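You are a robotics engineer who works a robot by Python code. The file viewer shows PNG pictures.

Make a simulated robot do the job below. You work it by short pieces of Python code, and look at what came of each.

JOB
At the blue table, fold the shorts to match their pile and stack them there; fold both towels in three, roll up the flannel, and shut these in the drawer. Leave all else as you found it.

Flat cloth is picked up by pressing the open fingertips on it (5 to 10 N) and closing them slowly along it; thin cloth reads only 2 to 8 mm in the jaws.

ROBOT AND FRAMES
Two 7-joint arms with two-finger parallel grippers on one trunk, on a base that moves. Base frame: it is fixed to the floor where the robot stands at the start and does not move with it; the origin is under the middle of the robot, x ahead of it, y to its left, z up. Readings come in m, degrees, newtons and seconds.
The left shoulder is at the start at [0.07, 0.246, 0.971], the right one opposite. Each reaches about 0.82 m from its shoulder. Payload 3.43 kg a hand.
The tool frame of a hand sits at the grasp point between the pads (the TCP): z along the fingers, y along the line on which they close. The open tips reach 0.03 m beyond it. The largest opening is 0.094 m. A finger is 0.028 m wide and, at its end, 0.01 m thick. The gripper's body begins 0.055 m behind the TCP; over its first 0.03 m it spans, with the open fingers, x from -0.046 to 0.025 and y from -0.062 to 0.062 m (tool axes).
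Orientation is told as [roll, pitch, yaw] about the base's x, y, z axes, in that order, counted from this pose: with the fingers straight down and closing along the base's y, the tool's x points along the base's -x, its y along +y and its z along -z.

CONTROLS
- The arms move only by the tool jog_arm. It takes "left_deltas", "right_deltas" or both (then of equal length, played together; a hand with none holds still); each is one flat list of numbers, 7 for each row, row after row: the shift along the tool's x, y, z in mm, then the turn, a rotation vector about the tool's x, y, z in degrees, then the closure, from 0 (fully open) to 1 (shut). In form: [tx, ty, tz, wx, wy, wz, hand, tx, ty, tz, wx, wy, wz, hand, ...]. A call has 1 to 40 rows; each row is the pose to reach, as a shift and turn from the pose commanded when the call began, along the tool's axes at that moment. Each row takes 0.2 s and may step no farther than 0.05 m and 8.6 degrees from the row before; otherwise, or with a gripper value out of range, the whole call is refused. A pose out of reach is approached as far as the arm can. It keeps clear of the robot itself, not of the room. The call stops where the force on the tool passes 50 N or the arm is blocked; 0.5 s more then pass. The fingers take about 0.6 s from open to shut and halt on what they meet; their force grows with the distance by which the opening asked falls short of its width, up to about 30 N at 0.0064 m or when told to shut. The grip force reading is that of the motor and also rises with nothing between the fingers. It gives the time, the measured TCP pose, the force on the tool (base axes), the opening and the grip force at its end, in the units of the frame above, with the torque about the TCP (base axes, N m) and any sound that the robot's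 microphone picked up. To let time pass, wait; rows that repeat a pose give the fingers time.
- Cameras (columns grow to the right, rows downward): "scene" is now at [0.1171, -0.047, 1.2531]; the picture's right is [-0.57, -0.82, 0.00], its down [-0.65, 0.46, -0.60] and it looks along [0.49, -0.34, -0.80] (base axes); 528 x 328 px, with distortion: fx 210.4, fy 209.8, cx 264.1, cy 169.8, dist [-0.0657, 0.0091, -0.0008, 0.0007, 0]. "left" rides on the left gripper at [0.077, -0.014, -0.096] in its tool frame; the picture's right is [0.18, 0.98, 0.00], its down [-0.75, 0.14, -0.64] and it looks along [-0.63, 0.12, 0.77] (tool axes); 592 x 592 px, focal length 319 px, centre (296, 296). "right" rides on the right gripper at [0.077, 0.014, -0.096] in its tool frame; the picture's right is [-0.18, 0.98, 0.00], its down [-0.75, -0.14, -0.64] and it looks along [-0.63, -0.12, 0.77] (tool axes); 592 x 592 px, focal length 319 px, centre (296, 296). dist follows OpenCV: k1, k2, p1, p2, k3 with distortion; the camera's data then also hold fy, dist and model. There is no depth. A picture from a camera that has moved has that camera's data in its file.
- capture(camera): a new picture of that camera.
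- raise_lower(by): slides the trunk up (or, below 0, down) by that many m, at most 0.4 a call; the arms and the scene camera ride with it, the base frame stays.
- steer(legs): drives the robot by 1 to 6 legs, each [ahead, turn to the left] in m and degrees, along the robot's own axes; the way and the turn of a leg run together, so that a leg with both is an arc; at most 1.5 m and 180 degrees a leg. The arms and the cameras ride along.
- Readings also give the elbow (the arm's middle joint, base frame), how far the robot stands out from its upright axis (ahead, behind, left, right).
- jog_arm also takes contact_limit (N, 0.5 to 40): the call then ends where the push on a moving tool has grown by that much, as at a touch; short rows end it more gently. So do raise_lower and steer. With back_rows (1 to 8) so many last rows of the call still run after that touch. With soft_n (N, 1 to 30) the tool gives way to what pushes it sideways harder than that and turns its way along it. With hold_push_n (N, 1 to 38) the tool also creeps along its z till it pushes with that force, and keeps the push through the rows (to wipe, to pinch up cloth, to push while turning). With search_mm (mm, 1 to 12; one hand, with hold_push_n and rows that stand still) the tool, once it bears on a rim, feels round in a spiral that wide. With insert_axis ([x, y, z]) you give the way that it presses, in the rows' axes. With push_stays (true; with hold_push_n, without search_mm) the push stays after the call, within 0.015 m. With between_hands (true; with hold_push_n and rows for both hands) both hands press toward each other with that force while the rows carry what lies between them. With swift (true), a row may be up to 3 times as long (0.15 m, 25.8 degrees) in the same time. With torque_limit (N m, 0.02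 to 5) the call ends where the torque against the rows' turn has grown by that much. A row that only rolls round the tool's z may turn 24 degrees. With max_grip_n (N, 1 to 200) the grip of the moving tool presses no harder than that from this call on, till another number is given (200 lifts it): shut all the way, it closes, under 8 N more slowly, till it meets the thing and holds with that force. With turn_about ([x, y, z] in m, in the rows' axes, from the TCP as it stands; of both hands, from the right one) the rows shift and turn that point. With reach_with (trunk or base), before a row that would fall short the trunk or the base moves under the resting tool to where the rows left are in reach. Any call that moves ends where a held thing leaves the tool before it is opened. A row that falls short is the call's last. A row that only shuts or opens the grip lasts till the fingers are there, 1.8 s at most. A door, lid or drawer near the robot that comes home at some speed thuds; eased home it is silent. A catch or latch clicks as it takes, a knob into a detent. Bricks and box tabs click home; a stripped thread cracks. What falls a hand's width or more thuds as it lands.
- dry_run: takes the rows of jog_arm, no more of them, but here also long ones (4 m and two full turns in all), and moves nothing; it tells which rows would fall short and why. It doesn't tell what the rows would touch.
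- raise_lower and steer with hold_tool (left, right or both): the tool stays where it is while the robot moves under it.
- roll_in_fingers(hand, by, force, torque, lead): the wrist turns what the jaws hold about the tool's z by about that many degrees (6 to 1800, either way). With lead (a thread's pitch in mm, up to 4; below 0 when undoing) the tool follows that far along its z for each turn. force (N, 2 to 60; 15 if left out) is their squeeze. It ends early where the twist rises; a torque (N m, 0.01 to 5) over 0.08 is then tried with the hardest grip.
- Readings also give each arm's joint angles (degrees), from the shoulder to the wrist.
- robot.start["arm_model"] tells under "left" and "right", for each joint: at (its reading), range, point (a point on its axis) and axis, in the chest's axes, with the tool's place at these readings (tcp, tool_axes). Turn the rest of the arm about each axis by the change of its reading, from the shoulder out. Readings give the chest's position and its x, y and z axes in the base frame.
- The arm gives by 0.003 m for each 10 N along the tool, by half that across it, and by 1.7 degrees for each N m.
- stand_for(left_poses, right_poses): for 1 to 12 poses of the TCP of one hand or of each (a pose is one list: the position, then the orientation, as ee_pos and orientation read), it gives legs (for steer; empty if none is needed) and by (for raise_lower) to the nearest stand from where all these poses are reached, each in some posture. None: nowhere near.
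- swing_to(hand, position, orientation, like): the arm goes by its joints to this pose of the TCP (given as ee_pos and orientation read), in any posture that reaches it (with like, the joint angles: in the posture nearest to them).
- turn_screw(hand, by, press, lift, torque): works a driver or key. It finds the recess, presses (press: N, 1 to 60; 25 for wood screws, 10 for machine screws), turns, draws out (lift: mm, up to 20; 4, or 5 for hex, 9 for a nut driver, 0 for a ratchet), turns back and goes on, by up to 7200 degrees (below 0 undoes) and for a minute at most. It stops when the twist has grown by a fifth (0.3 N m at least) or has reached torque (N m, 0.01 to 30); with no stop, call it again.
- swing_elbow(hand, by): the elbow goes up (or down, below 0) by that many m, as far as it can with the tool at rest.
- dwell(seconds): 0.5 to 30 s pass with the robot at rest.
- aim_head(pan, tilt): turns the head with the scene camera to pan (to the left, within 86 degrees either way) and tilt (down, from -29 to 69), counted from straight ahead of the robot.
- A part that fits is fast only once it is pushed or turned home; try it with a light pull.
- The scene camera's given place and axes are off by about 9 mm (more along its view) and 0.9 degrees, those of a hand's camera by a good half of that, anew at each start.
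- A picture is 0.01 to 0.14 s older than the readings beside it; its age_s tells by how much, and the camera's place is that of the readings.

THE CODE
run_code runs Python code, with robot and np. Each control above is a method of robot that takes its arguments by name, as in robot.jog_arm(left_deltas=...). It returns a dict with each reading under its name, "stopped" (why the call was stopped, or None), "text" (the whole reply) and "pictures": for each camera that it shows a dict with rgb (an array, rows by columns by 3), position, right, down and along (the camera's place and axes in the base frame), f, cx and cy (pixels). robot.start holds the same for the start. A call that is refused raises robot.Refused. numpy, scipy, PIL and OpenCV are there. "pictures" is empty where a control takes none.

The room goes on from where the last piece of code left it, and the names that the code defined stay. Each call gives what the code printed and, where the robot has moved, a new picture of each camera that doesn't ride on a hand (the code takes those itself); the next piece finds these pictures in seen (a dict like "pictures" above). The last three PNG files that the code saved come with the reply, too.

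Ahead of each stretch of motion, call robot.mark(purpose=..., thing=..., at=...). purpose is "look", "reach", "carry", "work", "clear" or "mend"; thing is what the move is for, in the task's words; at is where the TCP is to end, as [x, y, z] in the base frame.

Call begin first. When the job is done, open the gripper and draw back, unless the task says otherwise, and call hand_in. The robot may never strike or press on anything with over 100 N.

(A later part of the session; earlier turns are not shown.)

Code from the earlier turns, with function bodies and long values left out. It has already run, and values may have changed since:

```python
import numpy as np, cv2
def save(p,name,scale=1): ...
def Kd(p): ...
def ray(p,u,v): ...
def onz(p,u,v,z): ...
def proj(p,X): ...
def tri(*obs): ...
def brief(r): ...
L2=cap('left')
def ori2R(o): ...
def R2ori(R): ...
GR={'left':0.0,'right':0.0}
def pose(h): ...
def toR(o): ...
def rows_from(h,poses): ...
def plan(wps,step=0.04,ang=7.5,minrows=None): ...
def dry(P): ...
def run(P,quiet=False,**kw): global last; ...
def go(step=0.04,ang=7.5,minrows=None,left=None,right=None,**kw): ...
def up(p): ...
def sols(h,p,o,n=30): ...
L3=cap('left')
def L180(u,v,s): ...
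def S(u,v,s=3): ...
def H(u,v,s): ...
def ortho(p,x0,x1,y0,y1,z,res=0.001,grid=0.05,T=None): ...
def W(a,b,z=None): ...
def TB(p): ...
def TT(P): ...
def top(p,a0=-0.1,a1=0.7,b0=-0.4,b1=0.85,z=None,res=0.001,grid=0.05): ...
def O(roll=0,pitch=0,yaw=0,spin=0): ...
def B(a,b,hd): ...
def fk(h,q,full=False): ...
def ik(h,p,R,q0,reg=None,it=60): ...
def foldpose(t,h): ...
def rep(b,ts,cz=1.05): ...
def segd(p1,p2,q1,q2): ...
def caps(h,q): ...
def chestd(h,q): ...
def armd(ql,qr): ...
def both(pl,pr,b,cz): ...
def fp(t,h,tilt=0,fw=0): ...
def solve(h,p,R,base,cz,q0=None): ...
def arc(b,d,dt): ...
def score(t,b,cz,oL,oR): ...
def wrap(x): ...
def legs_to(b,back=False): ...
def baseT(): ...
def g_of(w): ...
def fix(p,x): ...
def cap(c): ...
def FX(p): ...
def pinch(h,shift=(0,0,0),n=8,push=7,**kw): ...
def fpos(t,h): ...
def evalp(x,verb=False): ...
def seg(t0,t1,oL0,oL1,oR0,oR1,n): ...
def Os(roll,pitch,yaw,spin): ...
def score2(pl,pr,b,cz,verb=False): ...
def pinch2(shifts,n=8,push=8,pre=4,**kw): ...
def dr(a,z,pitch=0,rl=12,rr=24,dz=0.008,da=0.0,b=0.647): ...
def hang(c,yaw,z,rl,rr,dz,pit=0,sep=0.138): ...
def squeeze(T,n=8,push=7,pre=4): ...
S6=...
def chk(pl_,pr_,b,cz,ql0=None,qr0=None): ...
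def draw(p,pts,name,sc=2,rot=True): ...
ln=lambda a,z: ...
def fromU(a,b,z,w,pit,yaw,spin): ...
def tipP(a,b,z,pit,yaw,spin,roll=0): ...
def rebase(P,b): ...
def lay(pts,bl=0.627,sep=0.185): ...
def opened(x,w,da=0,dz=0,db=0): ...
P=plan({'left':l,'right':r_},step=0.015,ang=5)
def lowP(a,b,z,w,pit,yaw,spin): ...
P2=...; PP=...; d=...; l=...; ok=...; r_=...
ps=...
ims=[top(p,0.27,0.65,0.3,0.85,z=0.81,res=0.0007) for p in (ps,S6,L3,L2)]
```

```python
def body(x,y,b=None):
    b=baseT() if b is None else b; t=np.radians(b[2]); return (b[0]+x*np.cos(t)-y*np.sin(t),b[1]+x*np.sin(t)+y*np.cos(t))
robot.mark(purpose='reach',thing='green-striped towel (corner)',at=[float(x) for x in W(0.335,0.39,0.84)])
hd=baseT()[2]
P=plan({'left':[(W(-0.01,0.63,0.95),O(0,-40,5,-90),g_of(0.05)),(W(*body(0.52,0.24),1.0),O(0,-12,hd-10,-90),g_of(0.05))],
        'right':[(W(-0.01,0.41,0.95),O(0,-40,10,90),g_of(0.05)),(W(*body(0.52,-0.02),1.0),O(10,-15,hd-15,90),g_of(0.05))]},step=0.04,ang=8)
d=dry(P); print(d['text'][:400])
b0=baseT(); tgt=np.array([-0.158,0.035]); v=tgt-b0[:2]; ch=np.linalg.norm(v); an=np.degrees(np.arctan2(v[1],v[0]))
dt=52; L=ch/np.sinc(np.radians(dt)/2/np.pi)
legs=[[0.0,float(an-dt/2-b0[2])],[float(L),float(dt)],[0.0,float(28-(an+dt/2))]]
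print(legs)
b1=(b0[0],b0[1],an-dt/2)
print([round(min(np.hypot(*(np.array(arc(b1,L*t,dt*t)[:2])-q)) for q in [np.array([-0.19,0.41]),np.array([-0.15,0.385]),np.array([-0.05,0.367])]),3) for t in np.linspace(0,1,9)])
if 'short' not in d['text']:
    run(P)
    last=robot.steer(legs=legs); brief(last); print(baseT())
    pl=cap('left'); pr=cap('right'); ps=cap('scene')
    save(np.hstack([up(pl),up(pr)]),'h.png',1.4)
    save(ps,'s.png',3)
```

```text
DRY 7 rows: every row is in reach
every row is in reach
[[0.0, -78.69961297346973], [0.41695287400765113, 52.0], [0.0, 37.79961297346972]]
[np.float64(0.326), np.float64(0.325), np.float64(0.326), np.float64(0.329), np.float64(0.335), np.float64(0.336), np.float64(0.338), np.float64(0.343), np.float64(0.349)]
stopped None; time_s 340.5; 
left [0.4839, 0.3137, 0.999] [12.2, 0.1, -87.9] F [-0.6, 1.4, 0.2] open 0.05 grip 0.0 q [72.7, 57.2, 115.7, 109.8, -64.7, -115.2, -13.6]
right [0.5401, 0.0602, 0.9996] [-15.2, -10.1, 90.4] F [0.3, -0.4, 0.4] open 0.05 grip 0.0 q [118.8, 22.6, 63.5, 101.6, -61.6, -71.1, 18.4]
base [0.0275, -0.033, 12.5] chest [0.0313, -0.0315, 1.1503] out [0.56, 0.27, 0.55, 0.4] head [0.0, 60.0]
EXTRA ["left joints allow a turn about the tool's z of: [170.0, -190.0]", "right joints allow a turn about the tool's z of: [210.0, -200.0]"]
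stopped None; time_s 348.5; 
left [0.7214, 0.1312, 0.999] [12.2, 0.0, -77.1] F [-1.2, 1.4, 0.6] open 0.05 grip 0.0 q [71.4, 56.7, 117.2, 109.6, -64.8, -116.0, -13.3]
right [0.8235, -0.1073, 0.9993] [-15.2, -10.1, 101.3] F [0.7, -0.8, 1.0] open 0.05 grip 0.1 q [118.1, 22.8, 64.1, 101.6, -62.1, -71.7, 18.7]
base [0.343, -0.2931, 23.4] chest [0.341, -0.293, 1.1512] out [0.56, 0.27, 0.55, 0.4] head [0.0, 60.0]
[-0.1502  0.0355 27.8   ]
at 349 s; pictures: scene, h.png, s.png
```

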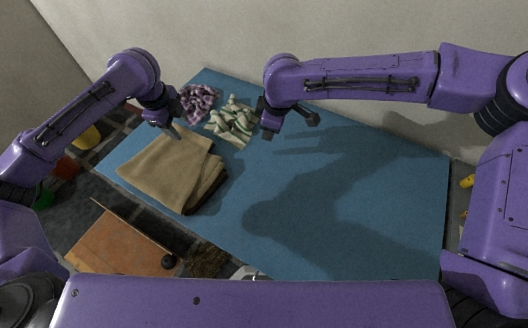

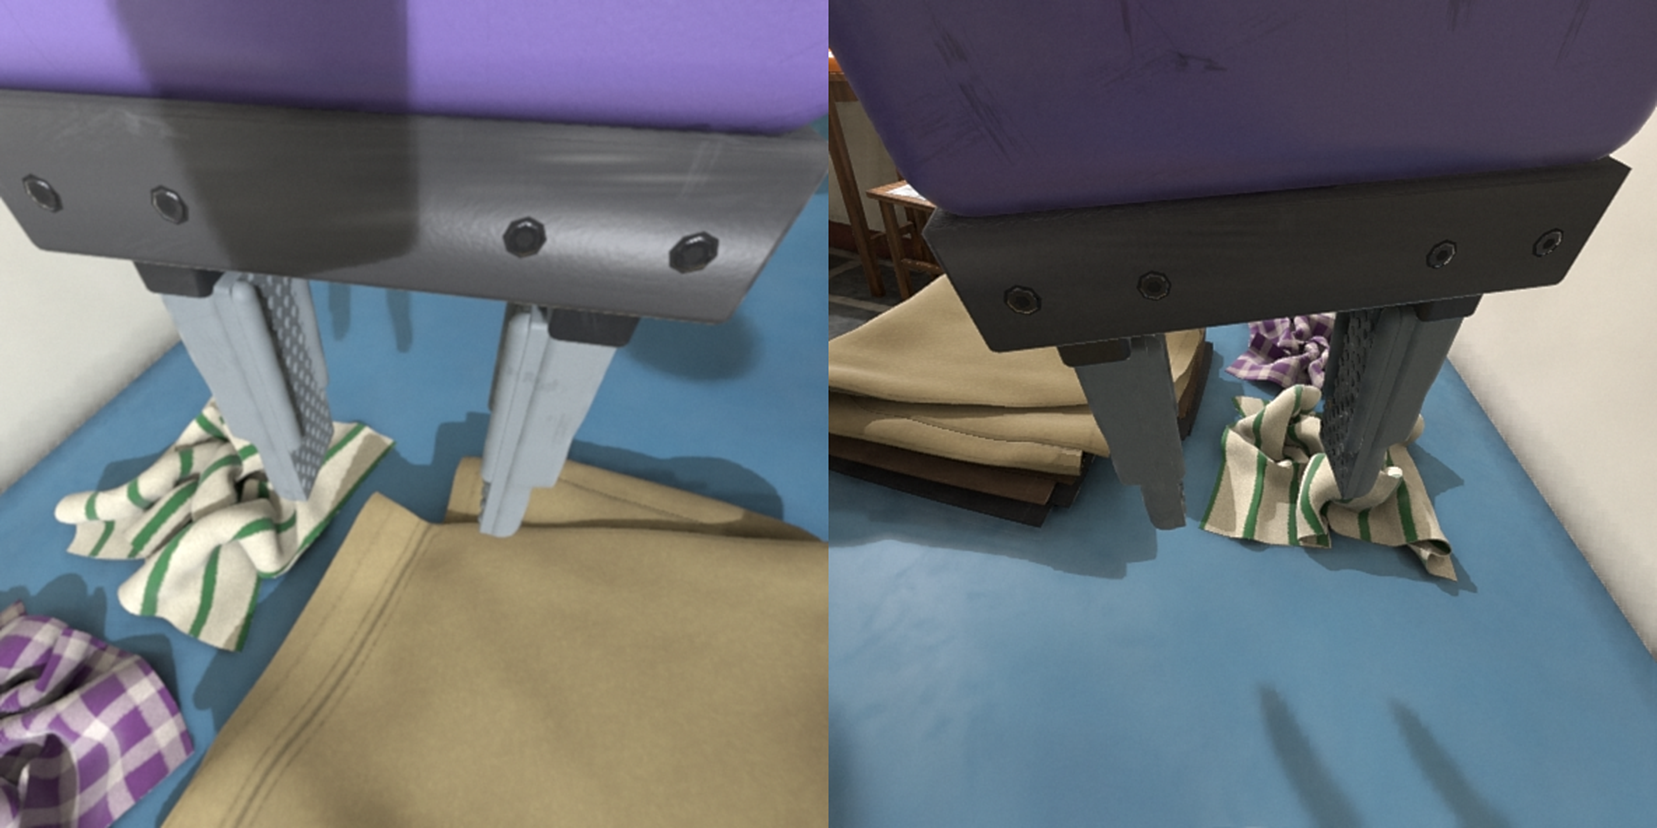

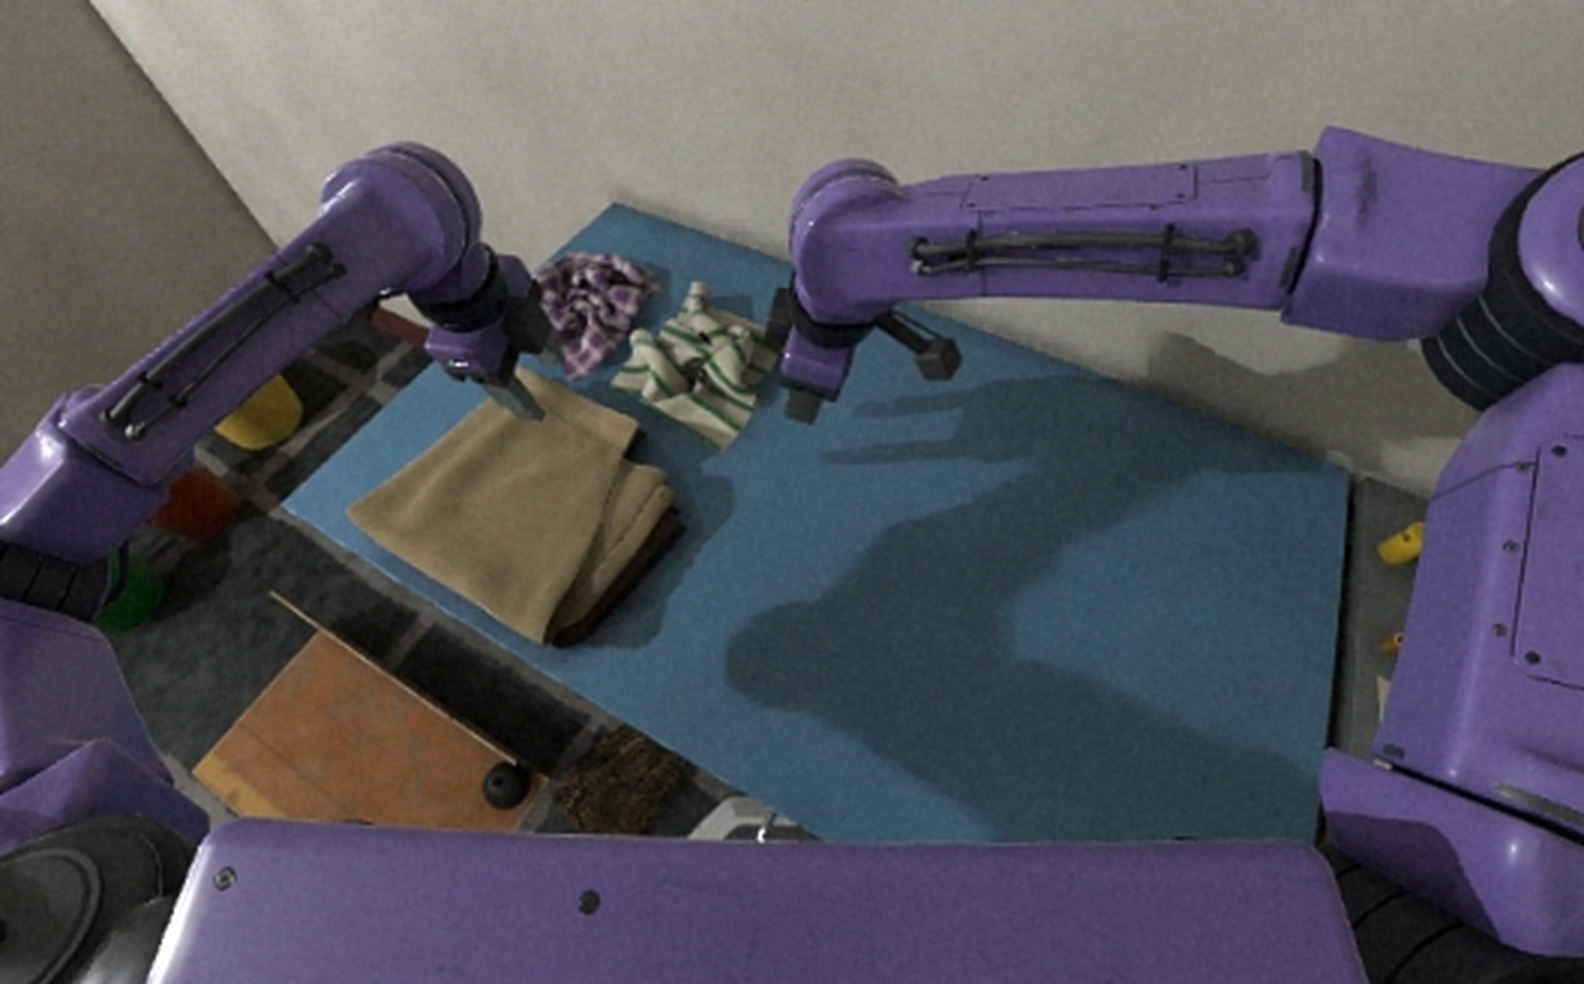

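```python
a=up(pl)[270:490,20:300]; b=up(pr)[220:440,230:510]
save(np.hstack([a,b]),'h.png',3.3)
for nm,a_,b_ in [('A',(393,440),(1201-829,528)),('B',(237,650),(1236-829,398))]:
    X,e=tri((pl,*H(*a_,1.4)),(pr,*H(*b_,1.4))); print(nm,TB(X),e)
X,e=tri((pl,*H(393,440,1.4)),(ps,*S(722,447))); print('A',TB(X),e)
print('C',TB(onz(pr,*H(1455-829,578,1.4),0.812)))
for uv in [(1204,530),(1247,537),(1290,543)]: print(TB(onz(pr,*H(uv[0]-829,uv[1],1.4),0.803)))
save(np.hstack([top(pl,0.27,0.62,0.32,0.67,z=0.805,res=0.0004),top(pr,0.27,0.62,0.32,0.67,z=0.805,res=0.0004)]),'t.png',1)
```

```text
A [0.3166 0.3744 0.8053] [0.0011324123616848552, 0.0011324123616848036]
B [0.3324 0.5582 0.8027] [0.0007234053232751474, 0.0007234053232751708]
A [0.3159 0.377  0.8095] [0.0005776204457618647, 0.0005776204457622291]
C [0.5147 0.3636 0.812 ]
[0.3182 0.3743 0.803 ]
[0.3518 0.3748 0.803 ]
[0.3861 0.3763 0.803 ]
at 349 s; pictures: h.png, t.png
```

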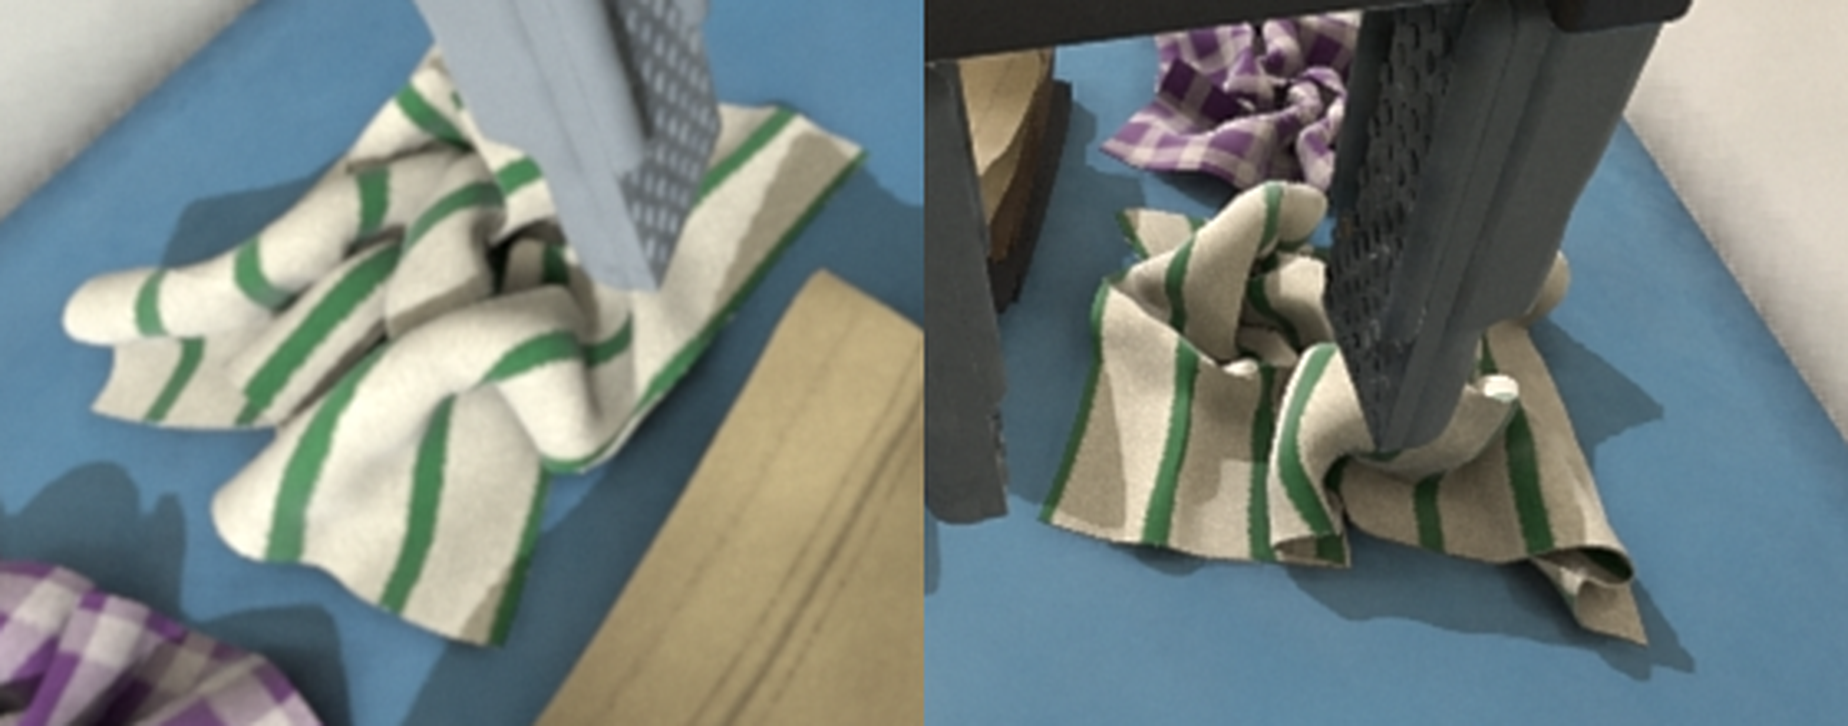

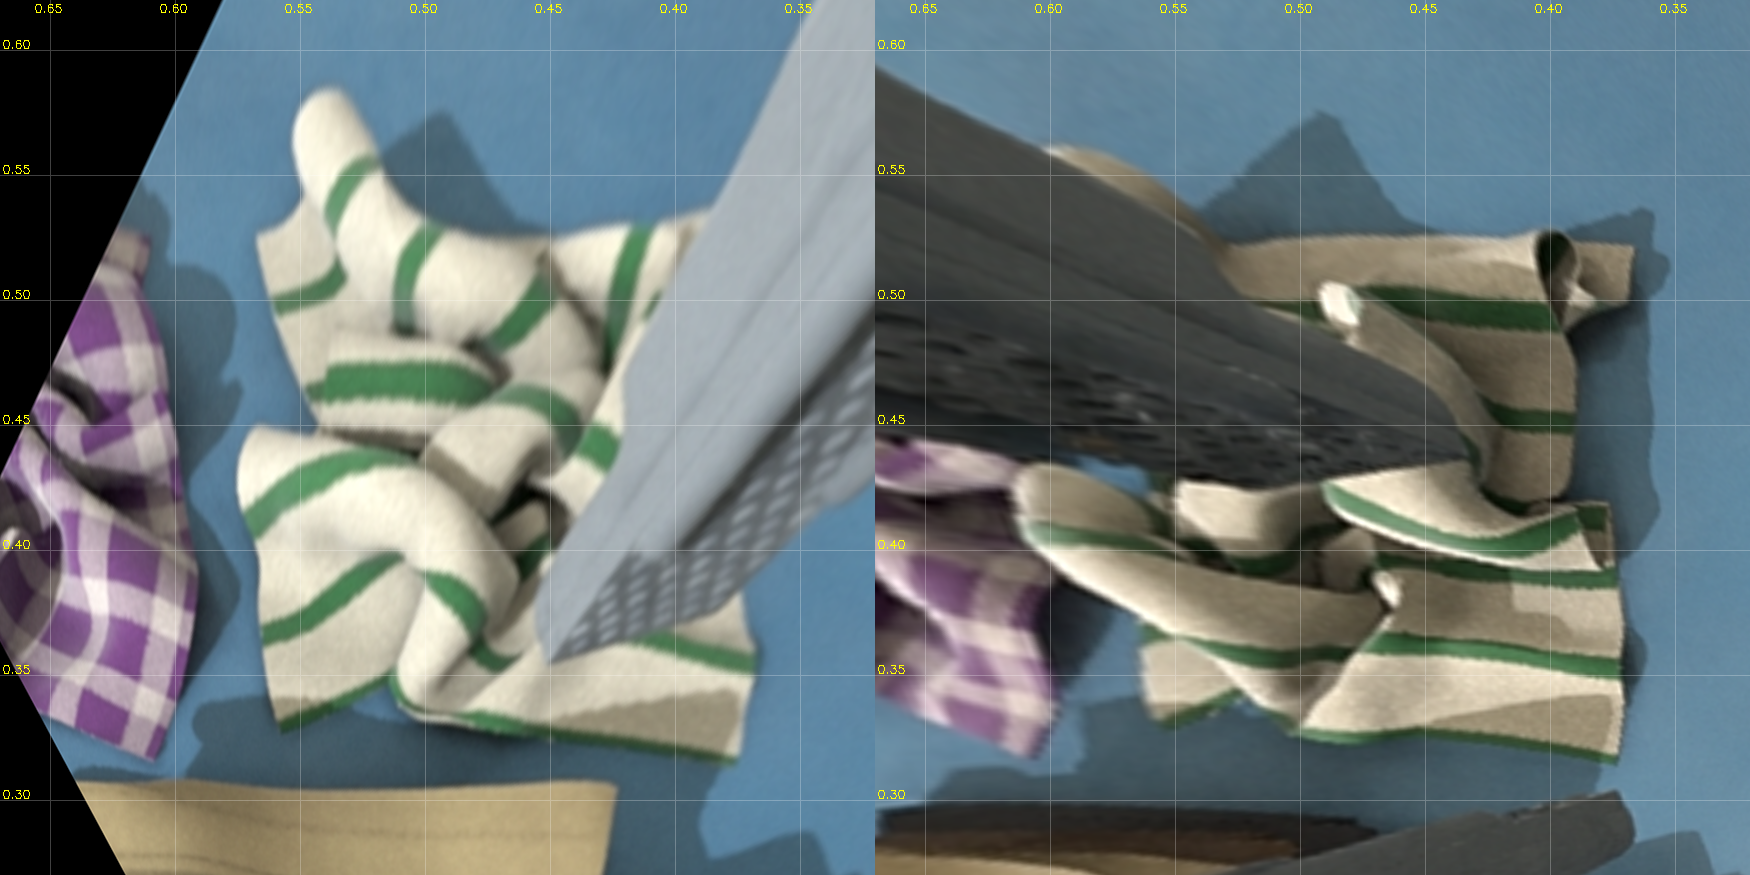

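```python
def uv_(y): return np.array([np.cos(np.radians(y)),np.sin(np.radians(y))])
def tipV(c,z,roll,pit,yaw,spin,w):
    R=O(roll,pit,yaw,spin); return (W(c[0],c[1],z)-0.03*R[:,2],R,g_of(w))
yL,yR=15,-5
eL=np.array([0.338,0.541]); eR=np.array([0.319,0.392])
cL=eL+uv_(yL)*0.0125; cR=eR+uv_(yR)*0.0115
P=plan({'left':[tipV(cL+[-0.005,0],0.90,-2,-5,yL,-90,0.046),tipV(cL,0.822,-2,-3,yL,-90,0.046)],
        'right':[tipV(cR+[0,-0.02],0.90,8,-5,yR,90,0.046),tipV(cR,0.822,6,-3,yR,90,0.046)]},step=[0.035,0.025],ang=6)
d=dry(P); print(d['text'][:400])
if 'short' not in d['text']:
    run(P)
    pl=cap('left'); pr=cap('right')
    save(np.hstack([up(pl),up(pr)]),'h.png',1.4)
```

```text
DRY 9 rows: every row is in reach
every row is in reach
stopped None; time_s 351.4; 
left [0.8783, 0.1772, 0.8516] [3.1, -2.3, -79.5] F [-0.4, 0.5, 0.0] open 0.0459 grip 0.1 q [72.4, 15.9, 112.7, 35.7, -81.3, -99.8, -55.2]
right [0.8469, 0.0214, 0.8517] [-2.9, -6.2, 81.0] F [-0.3, -0.2, 0.1] open 0.0469 grip 0.0 q [90.2, -13.0, 60.8, 41.7, -48.1, -76.3, 15.7]
base [0.3429, -0.2931, 23.3] chest [0.3406, -0.2926, 1.1512] out [0.73, 0.27, 0.37, 0.31] head [0.0, 60.0]
EXTRA ["left joints allow a turn about the tool's z of: [110.0, -220.0]", "right joints allow a turn about the tool's z of: [160.0, -190.0]"]
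at 351 s; pictures: scene, h.png
```

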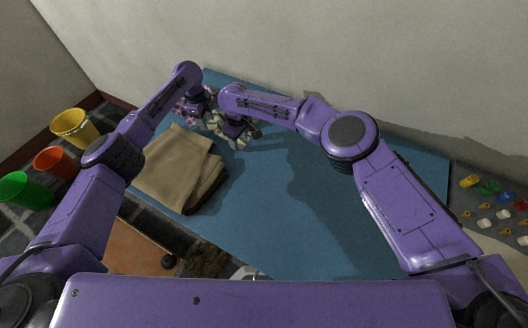

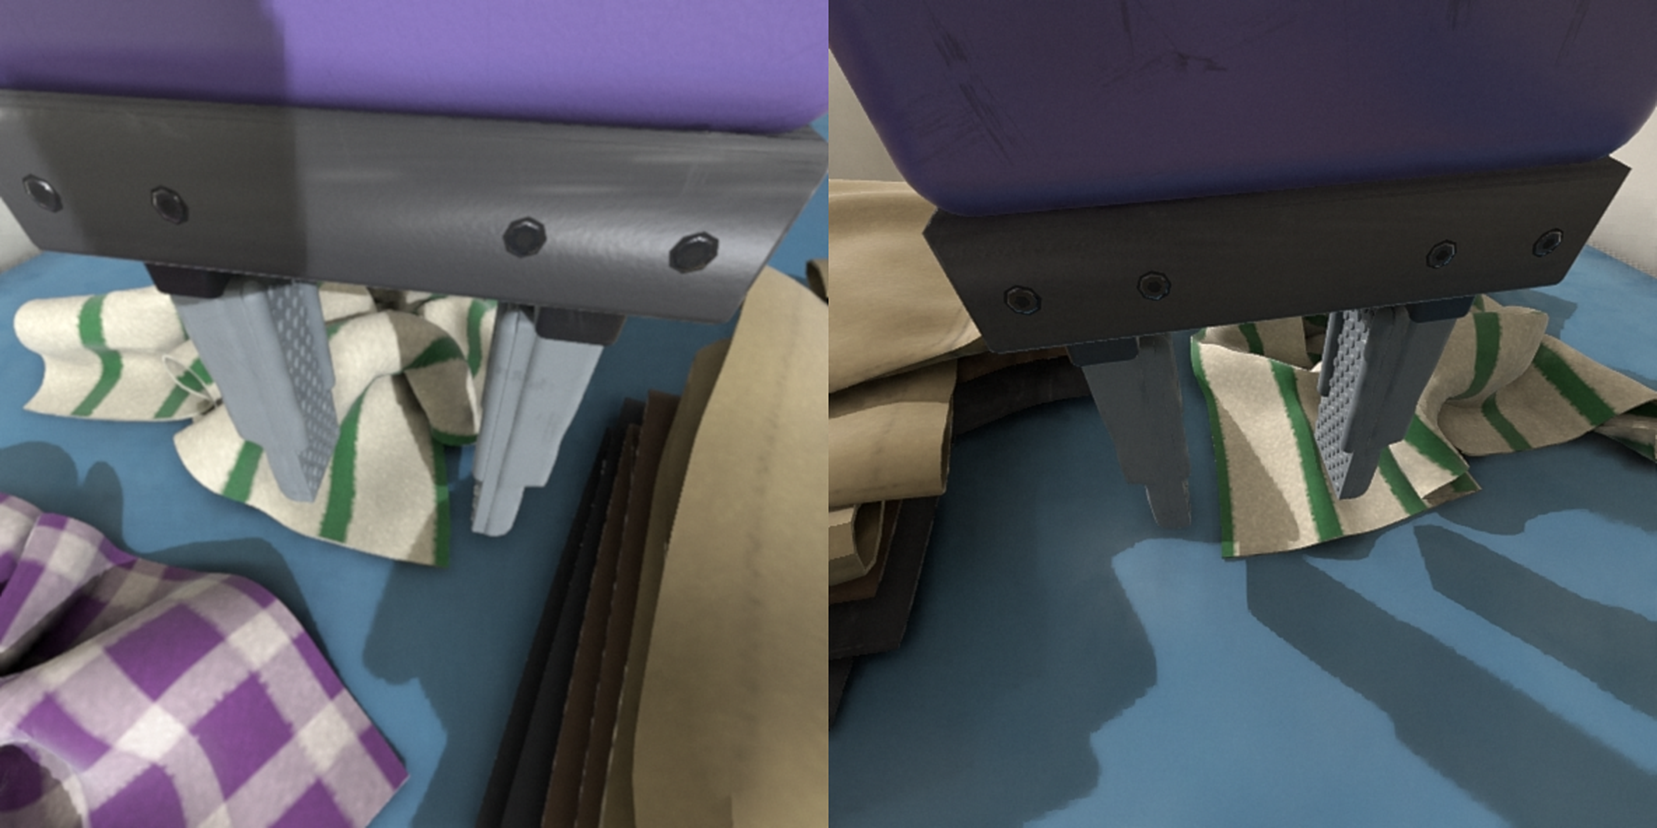

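```python
r=go(left=[tipV(cL,0.805,-2,-3,yL,-90,0.046)],right=[tipV(cR,0.805,4,-3,yR,90,0.046)],step=0.01,quiet=True)
print(r['left_contact_force'],r['right_contact_force'])
r=squeeze({'left':(W(*(cL+uv_(yL)*0.017),0.83),None),'right':(W(*(cR+uv_(yR)*0.017),0.83),None)},n=7,push=6,pre=3)
brief(r)
pl=cap('left'); pr=cap('right')
save(np.hstack([up(pl),up(pr)]),'h.png',1.4)
```

```text
[-0.5, 0.4, 0.4] [-0.3, -0.4, 0.3]
squeeze None [('left', array([0.358 , 0.5454, 0.832 ]), 0.0112, 0.3), ('right', array([0.3415, 0.3891, 0.832 ]), 0.0133, 0.1)]
stopped None; time_s 354.9; 
left [0.8888, 0.1763, 0.832] [3.0, -1.4, -79.3] F [-0.1, 1.0, 3.7] open 0.0112 grip 0.3 q [75.6, 3.7, 110.8, 12.4, -83.1, -92.4, -67.5]
right [0.8603, 0.0218, 0.832] [-3.2, -3.7, 80.6] F [-3.1, -1.0, 6.6] open 0.0133 grip 0.1 q [82.4, -21.5, 60.3, 21.1, -45.5, -82.4, 8.5]
base [0.3429, -0.2931, 23.3] chest [0.3392, -0.2935, 1.1512] out [0.74, 0.27, 0.32, 0.32] head [0.0, 60.0]
EXTRA ['left hand out of reach, approached as far as the arm can: row 8 (row 8: the arm is stretched; short by 0.002 m and 0.0 degrees)', "left joints allow a turn about the tool's z of: [0.0, 0.0]", "right joints allow a turn about the tool's z of: [160.0, -180.0]"]
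at 355 s; pictures: scene, h.png
```

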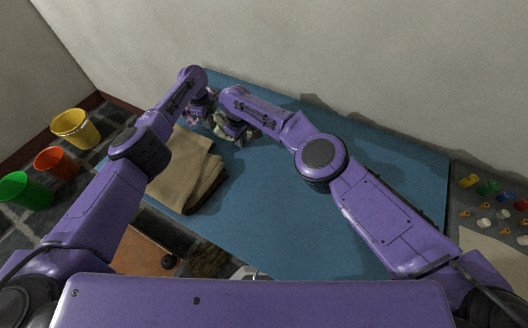

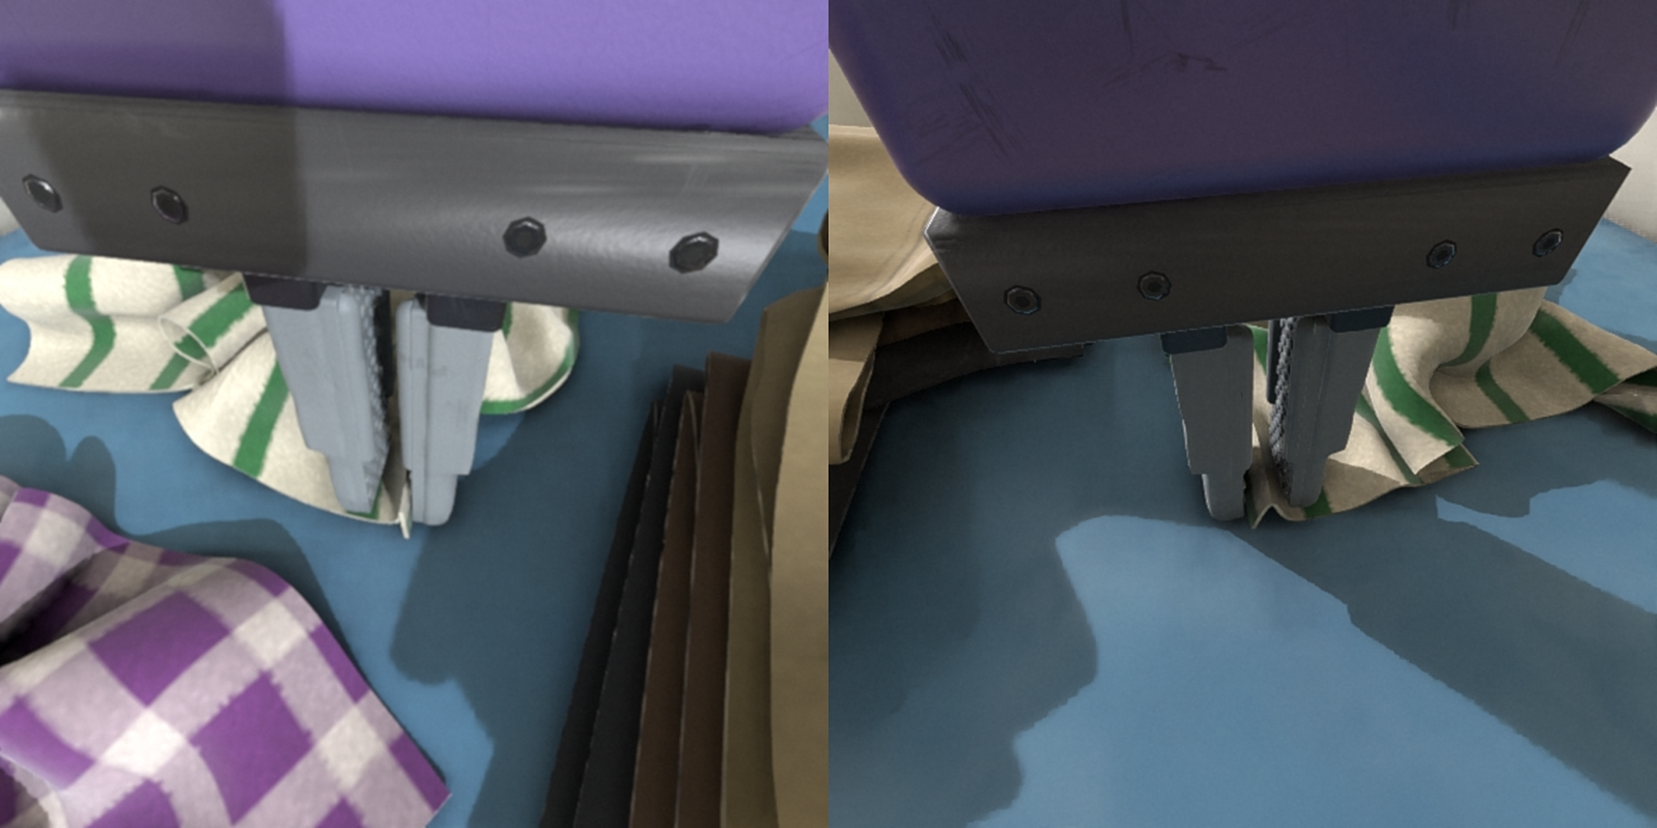

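```python
GR['left']=g_of(0.011); GR['right']=g_of(0.013)
r=go(left=[(None,None,1.0),(None,None,1.0)],right=[(None,None,1.0),(None,None,1.0)],minrows=[2,2])
pl=cap('left'); pr=cap('right')
save(np.hstack([up(pl)[250:450,180:380],up(pr)[250:450,200:400]]),'h.png',4)
```

```text
stopped None; time_s 361.1; 
left [0.8884, 0.1767, 0.8322] [3.0, -1.7, -79.3] F [-0.8, 1.0, 5.4] open 0.0027 grip 30.1 q [75.7, 3.3, 111.3, 11.3, -83.3, -92.1, -68.3]
right [0.861, 0.0218, 0.8323] [-3.5, -3.7, 80.5] F [-0.6, -0.1, 7.3] open 0.0027 grip 11.1 q [82.2, -21.8, 60.0, 20.6, -45.7, -82.3, 8.5]
base [0.3429, -0.2931, 23.3] chest [0.3391, -0.2935, 1.1522] out [0.74, 0.27, 0.32, 0.32] head [0.0, 60.0]
EXTRA ['left_mean force: [-0.82, 0.82, 5.33]', 'right_mean force: [-0.37, -0.05, 6.97]', "left joints allow a turn about the tool's z of: [0.0, 0.0]", "right joints allow a turn about the tool's z of: [160.0, -180.0]"]
at 361 s; pictures: scene, h.png
```

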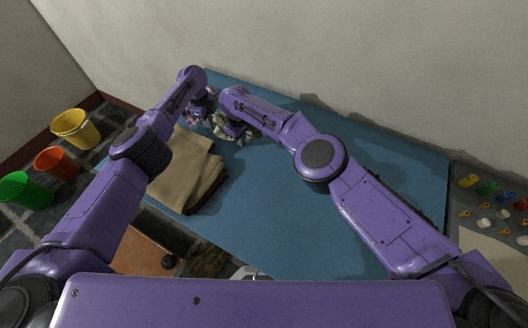

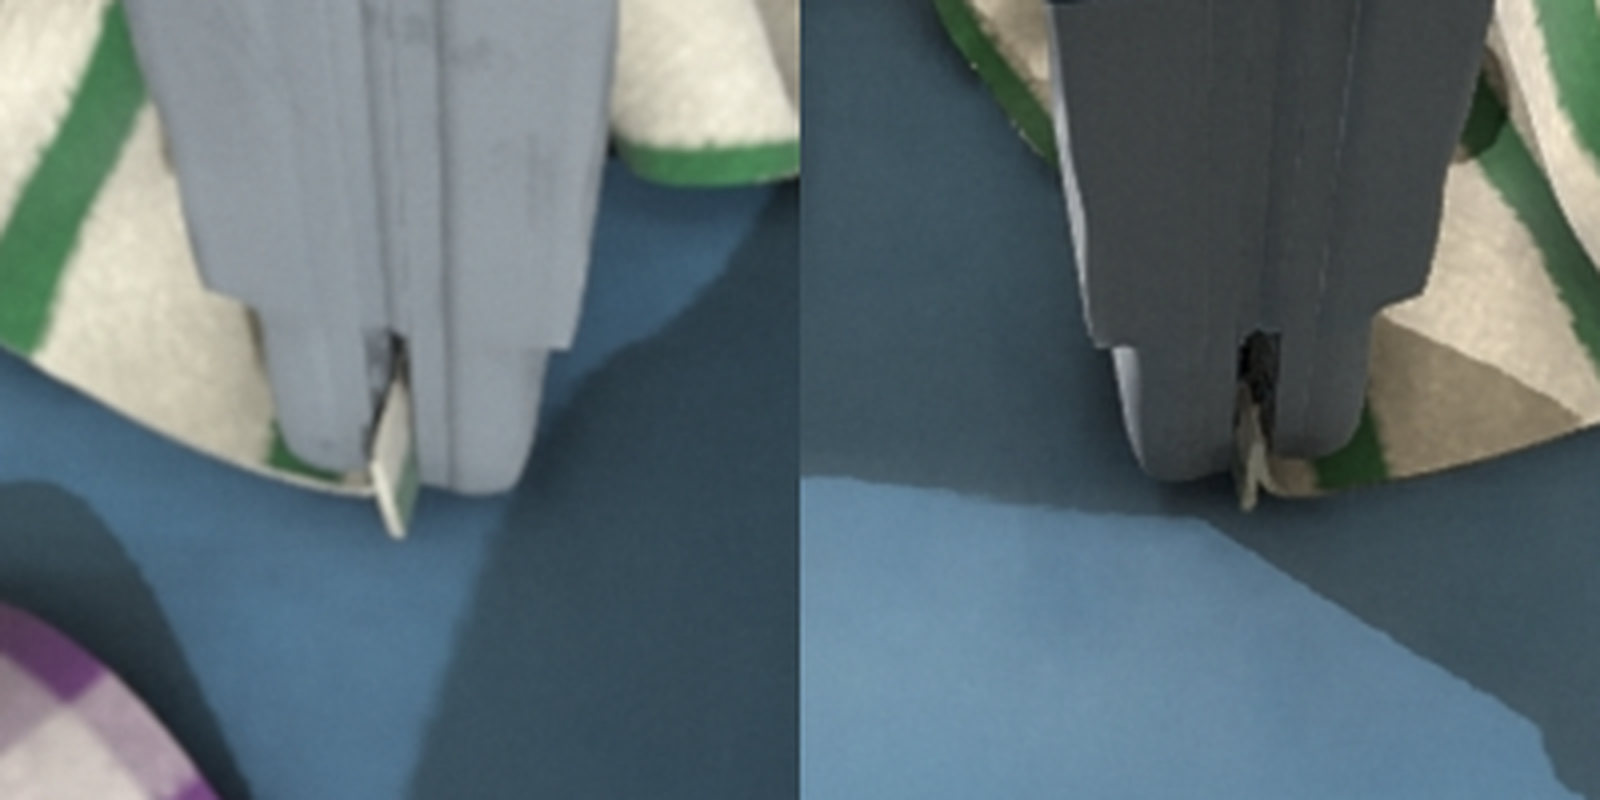

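```python
robot.mark(purpose='work',thing='green-striped towel (shake out and spread)',at=[float(x) for x in W(0.28,0.26,1.16)])
w=[hang((0.348,0.465),6,0.88,-2,3,0,pit=4,sep=0.16),hang((0.35,0.41),12,1.03,0,0,0,pit=8,sep=0.172),hang(body(0.49,0.02),26,1.16,0,0,0,pit=10,sep=0.178)]
P=plan({'left':[x[0] for x in w],'right':[x[1] for x in w]},step=[0.02,0.035,0.035])
d=dry(P); print(d['text'][:600])
if 'short' not in d['text']:
    run(P)
    pl=cap('left'); pr=cap('right'); ps=cap('scene')
    save(np.hstack([up(pl),up(pr)]),'h.png',1.4)
    save(ps,'s.png',3)
```

```text
DRY 14 rows: every row is in reach
every row is in reach
stopped None; time_s 364.5; 
left [0.7536, 0.0029, 1.1573] [10.1, 0.1, -68.8] F [-0.9, 0.8, 0.4] open 0.0027 grip 30.6 q [105.4, 34.1, 102.9, 96.8, -34.6, -132.7, 20.6]
right [0.8196, -0.1646, 1.1572] [-9.8, -0.3, 111.8] F [0.1, -0.1, -0.2] open 0.0027 grip 10.8 q [131.3, 27.6, 72.2, 94.7, -29.9, -104.1, 6.2]
base [0.3429, -0.2931, 23.3] chest [0.3402, -0.293, 1.151] out [0.54, 0.27, 0.46, 0.43] head [0.0, 60.0]
EXTRA ["left joints allow a turn about the tool's z of: [210.0, -230.0]", "right joints allow a turn about the tool's z of: [220.0, -220.0]"]
at 365 s; pictures: scene, h.png, s.png
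```

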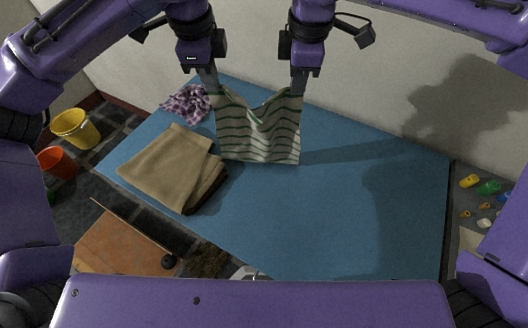

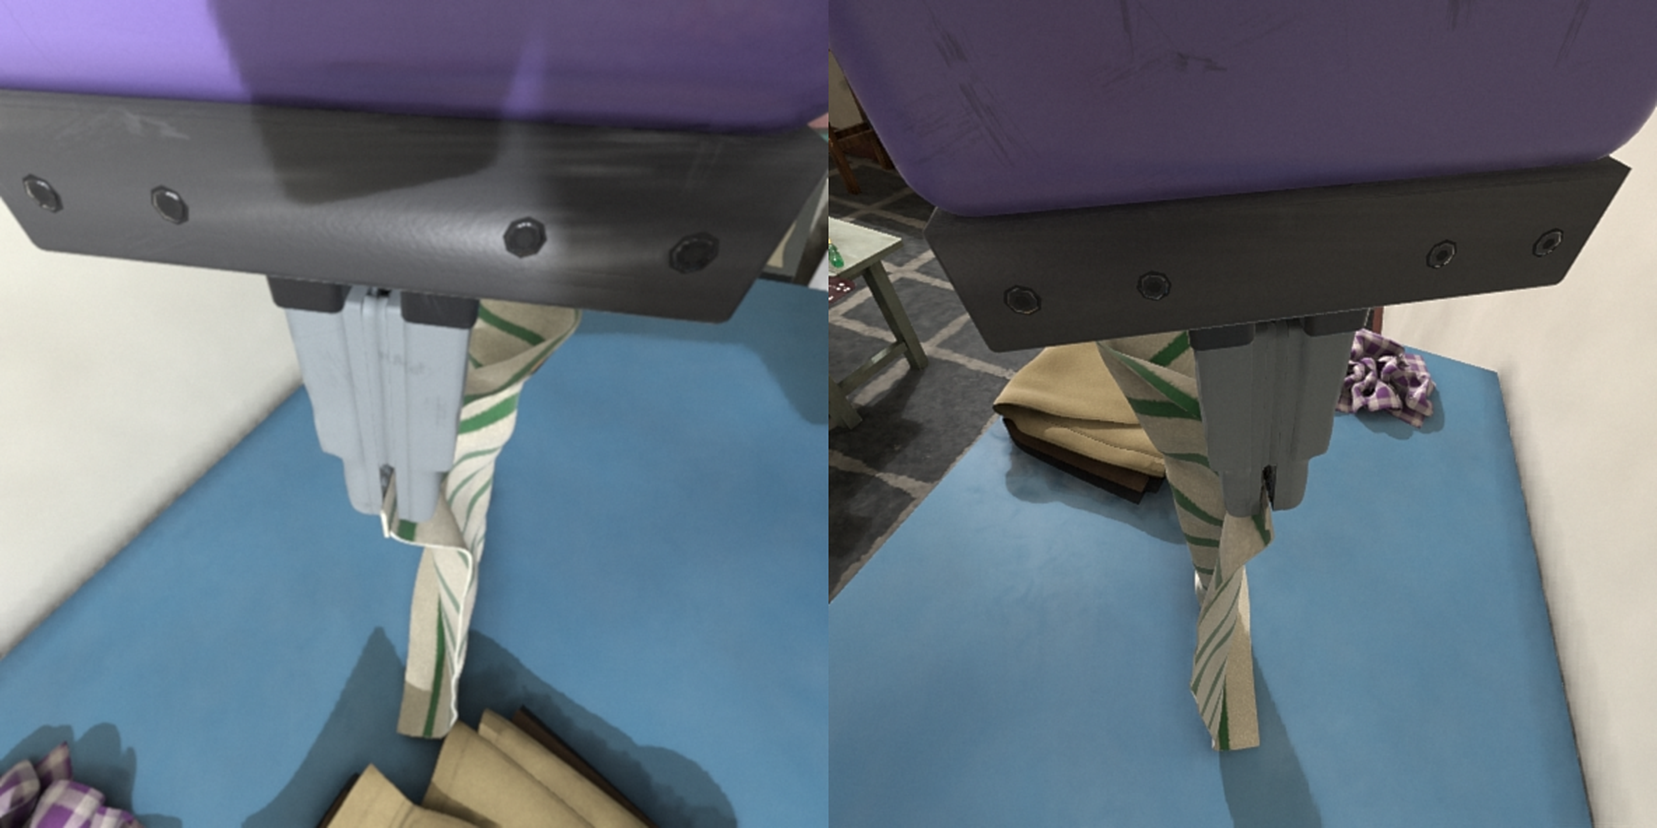

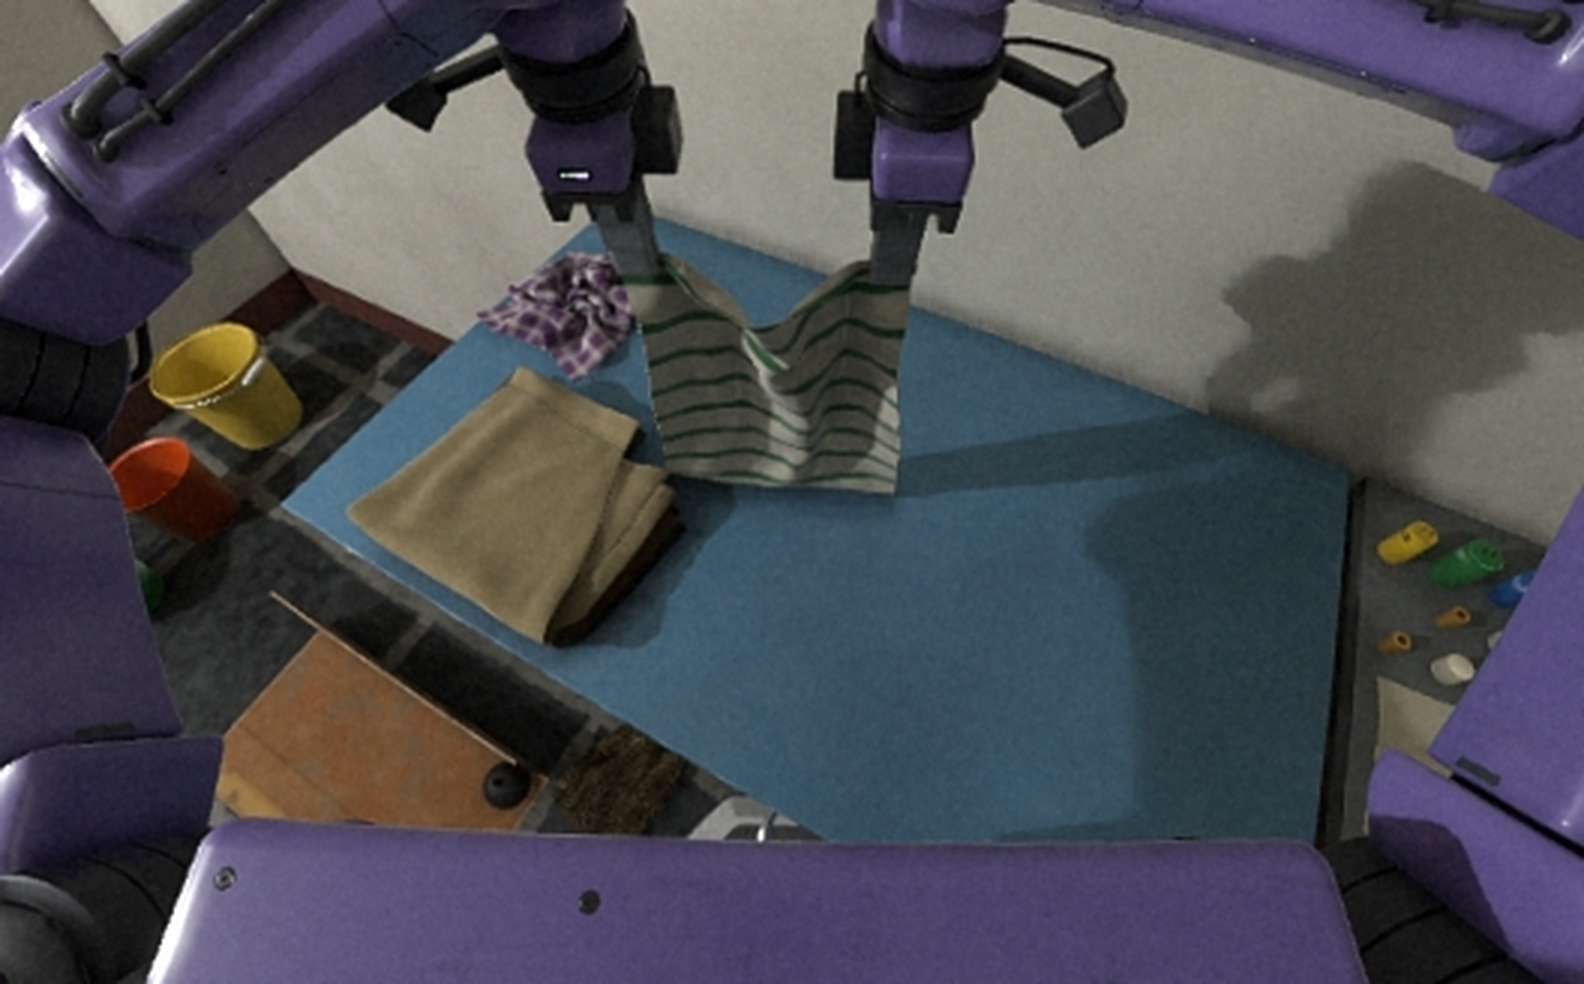

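```python
XL,e=tri((pl,*H(398,733,1.4)),(ps,*S(666,474))); print('BL',TB(XL),e)
XR,e=tri((pr,*H(1259-829,744,1.4)),(ps,*S(895,492))); print('BR',TB(XR),e)
print('width',np.linalg.norm(XL-XR))
for h,X in (('left',XL),('right',XR)):
    p,R=pose(h); print(h,np.linalg.norm(p+0.03*R[:,2]-X))
save(ps['rgb'][70:180,190:320],'c.png',10)
save(up(pr)[220:330,350:460],'c2.png',8)
```

```text
BL [0.2769 0.4313 0.7723] [0.008660387450084505, 0.008660387450084595]
BR [0.3959 0.1817 0.7527] [0.006909976641181013, 0.006909976641180995]
width 0.2772051607700688
left 0.36350206318309347
right 0.3832063964053636
at 365 s; pictures: c.png, c2.png
```

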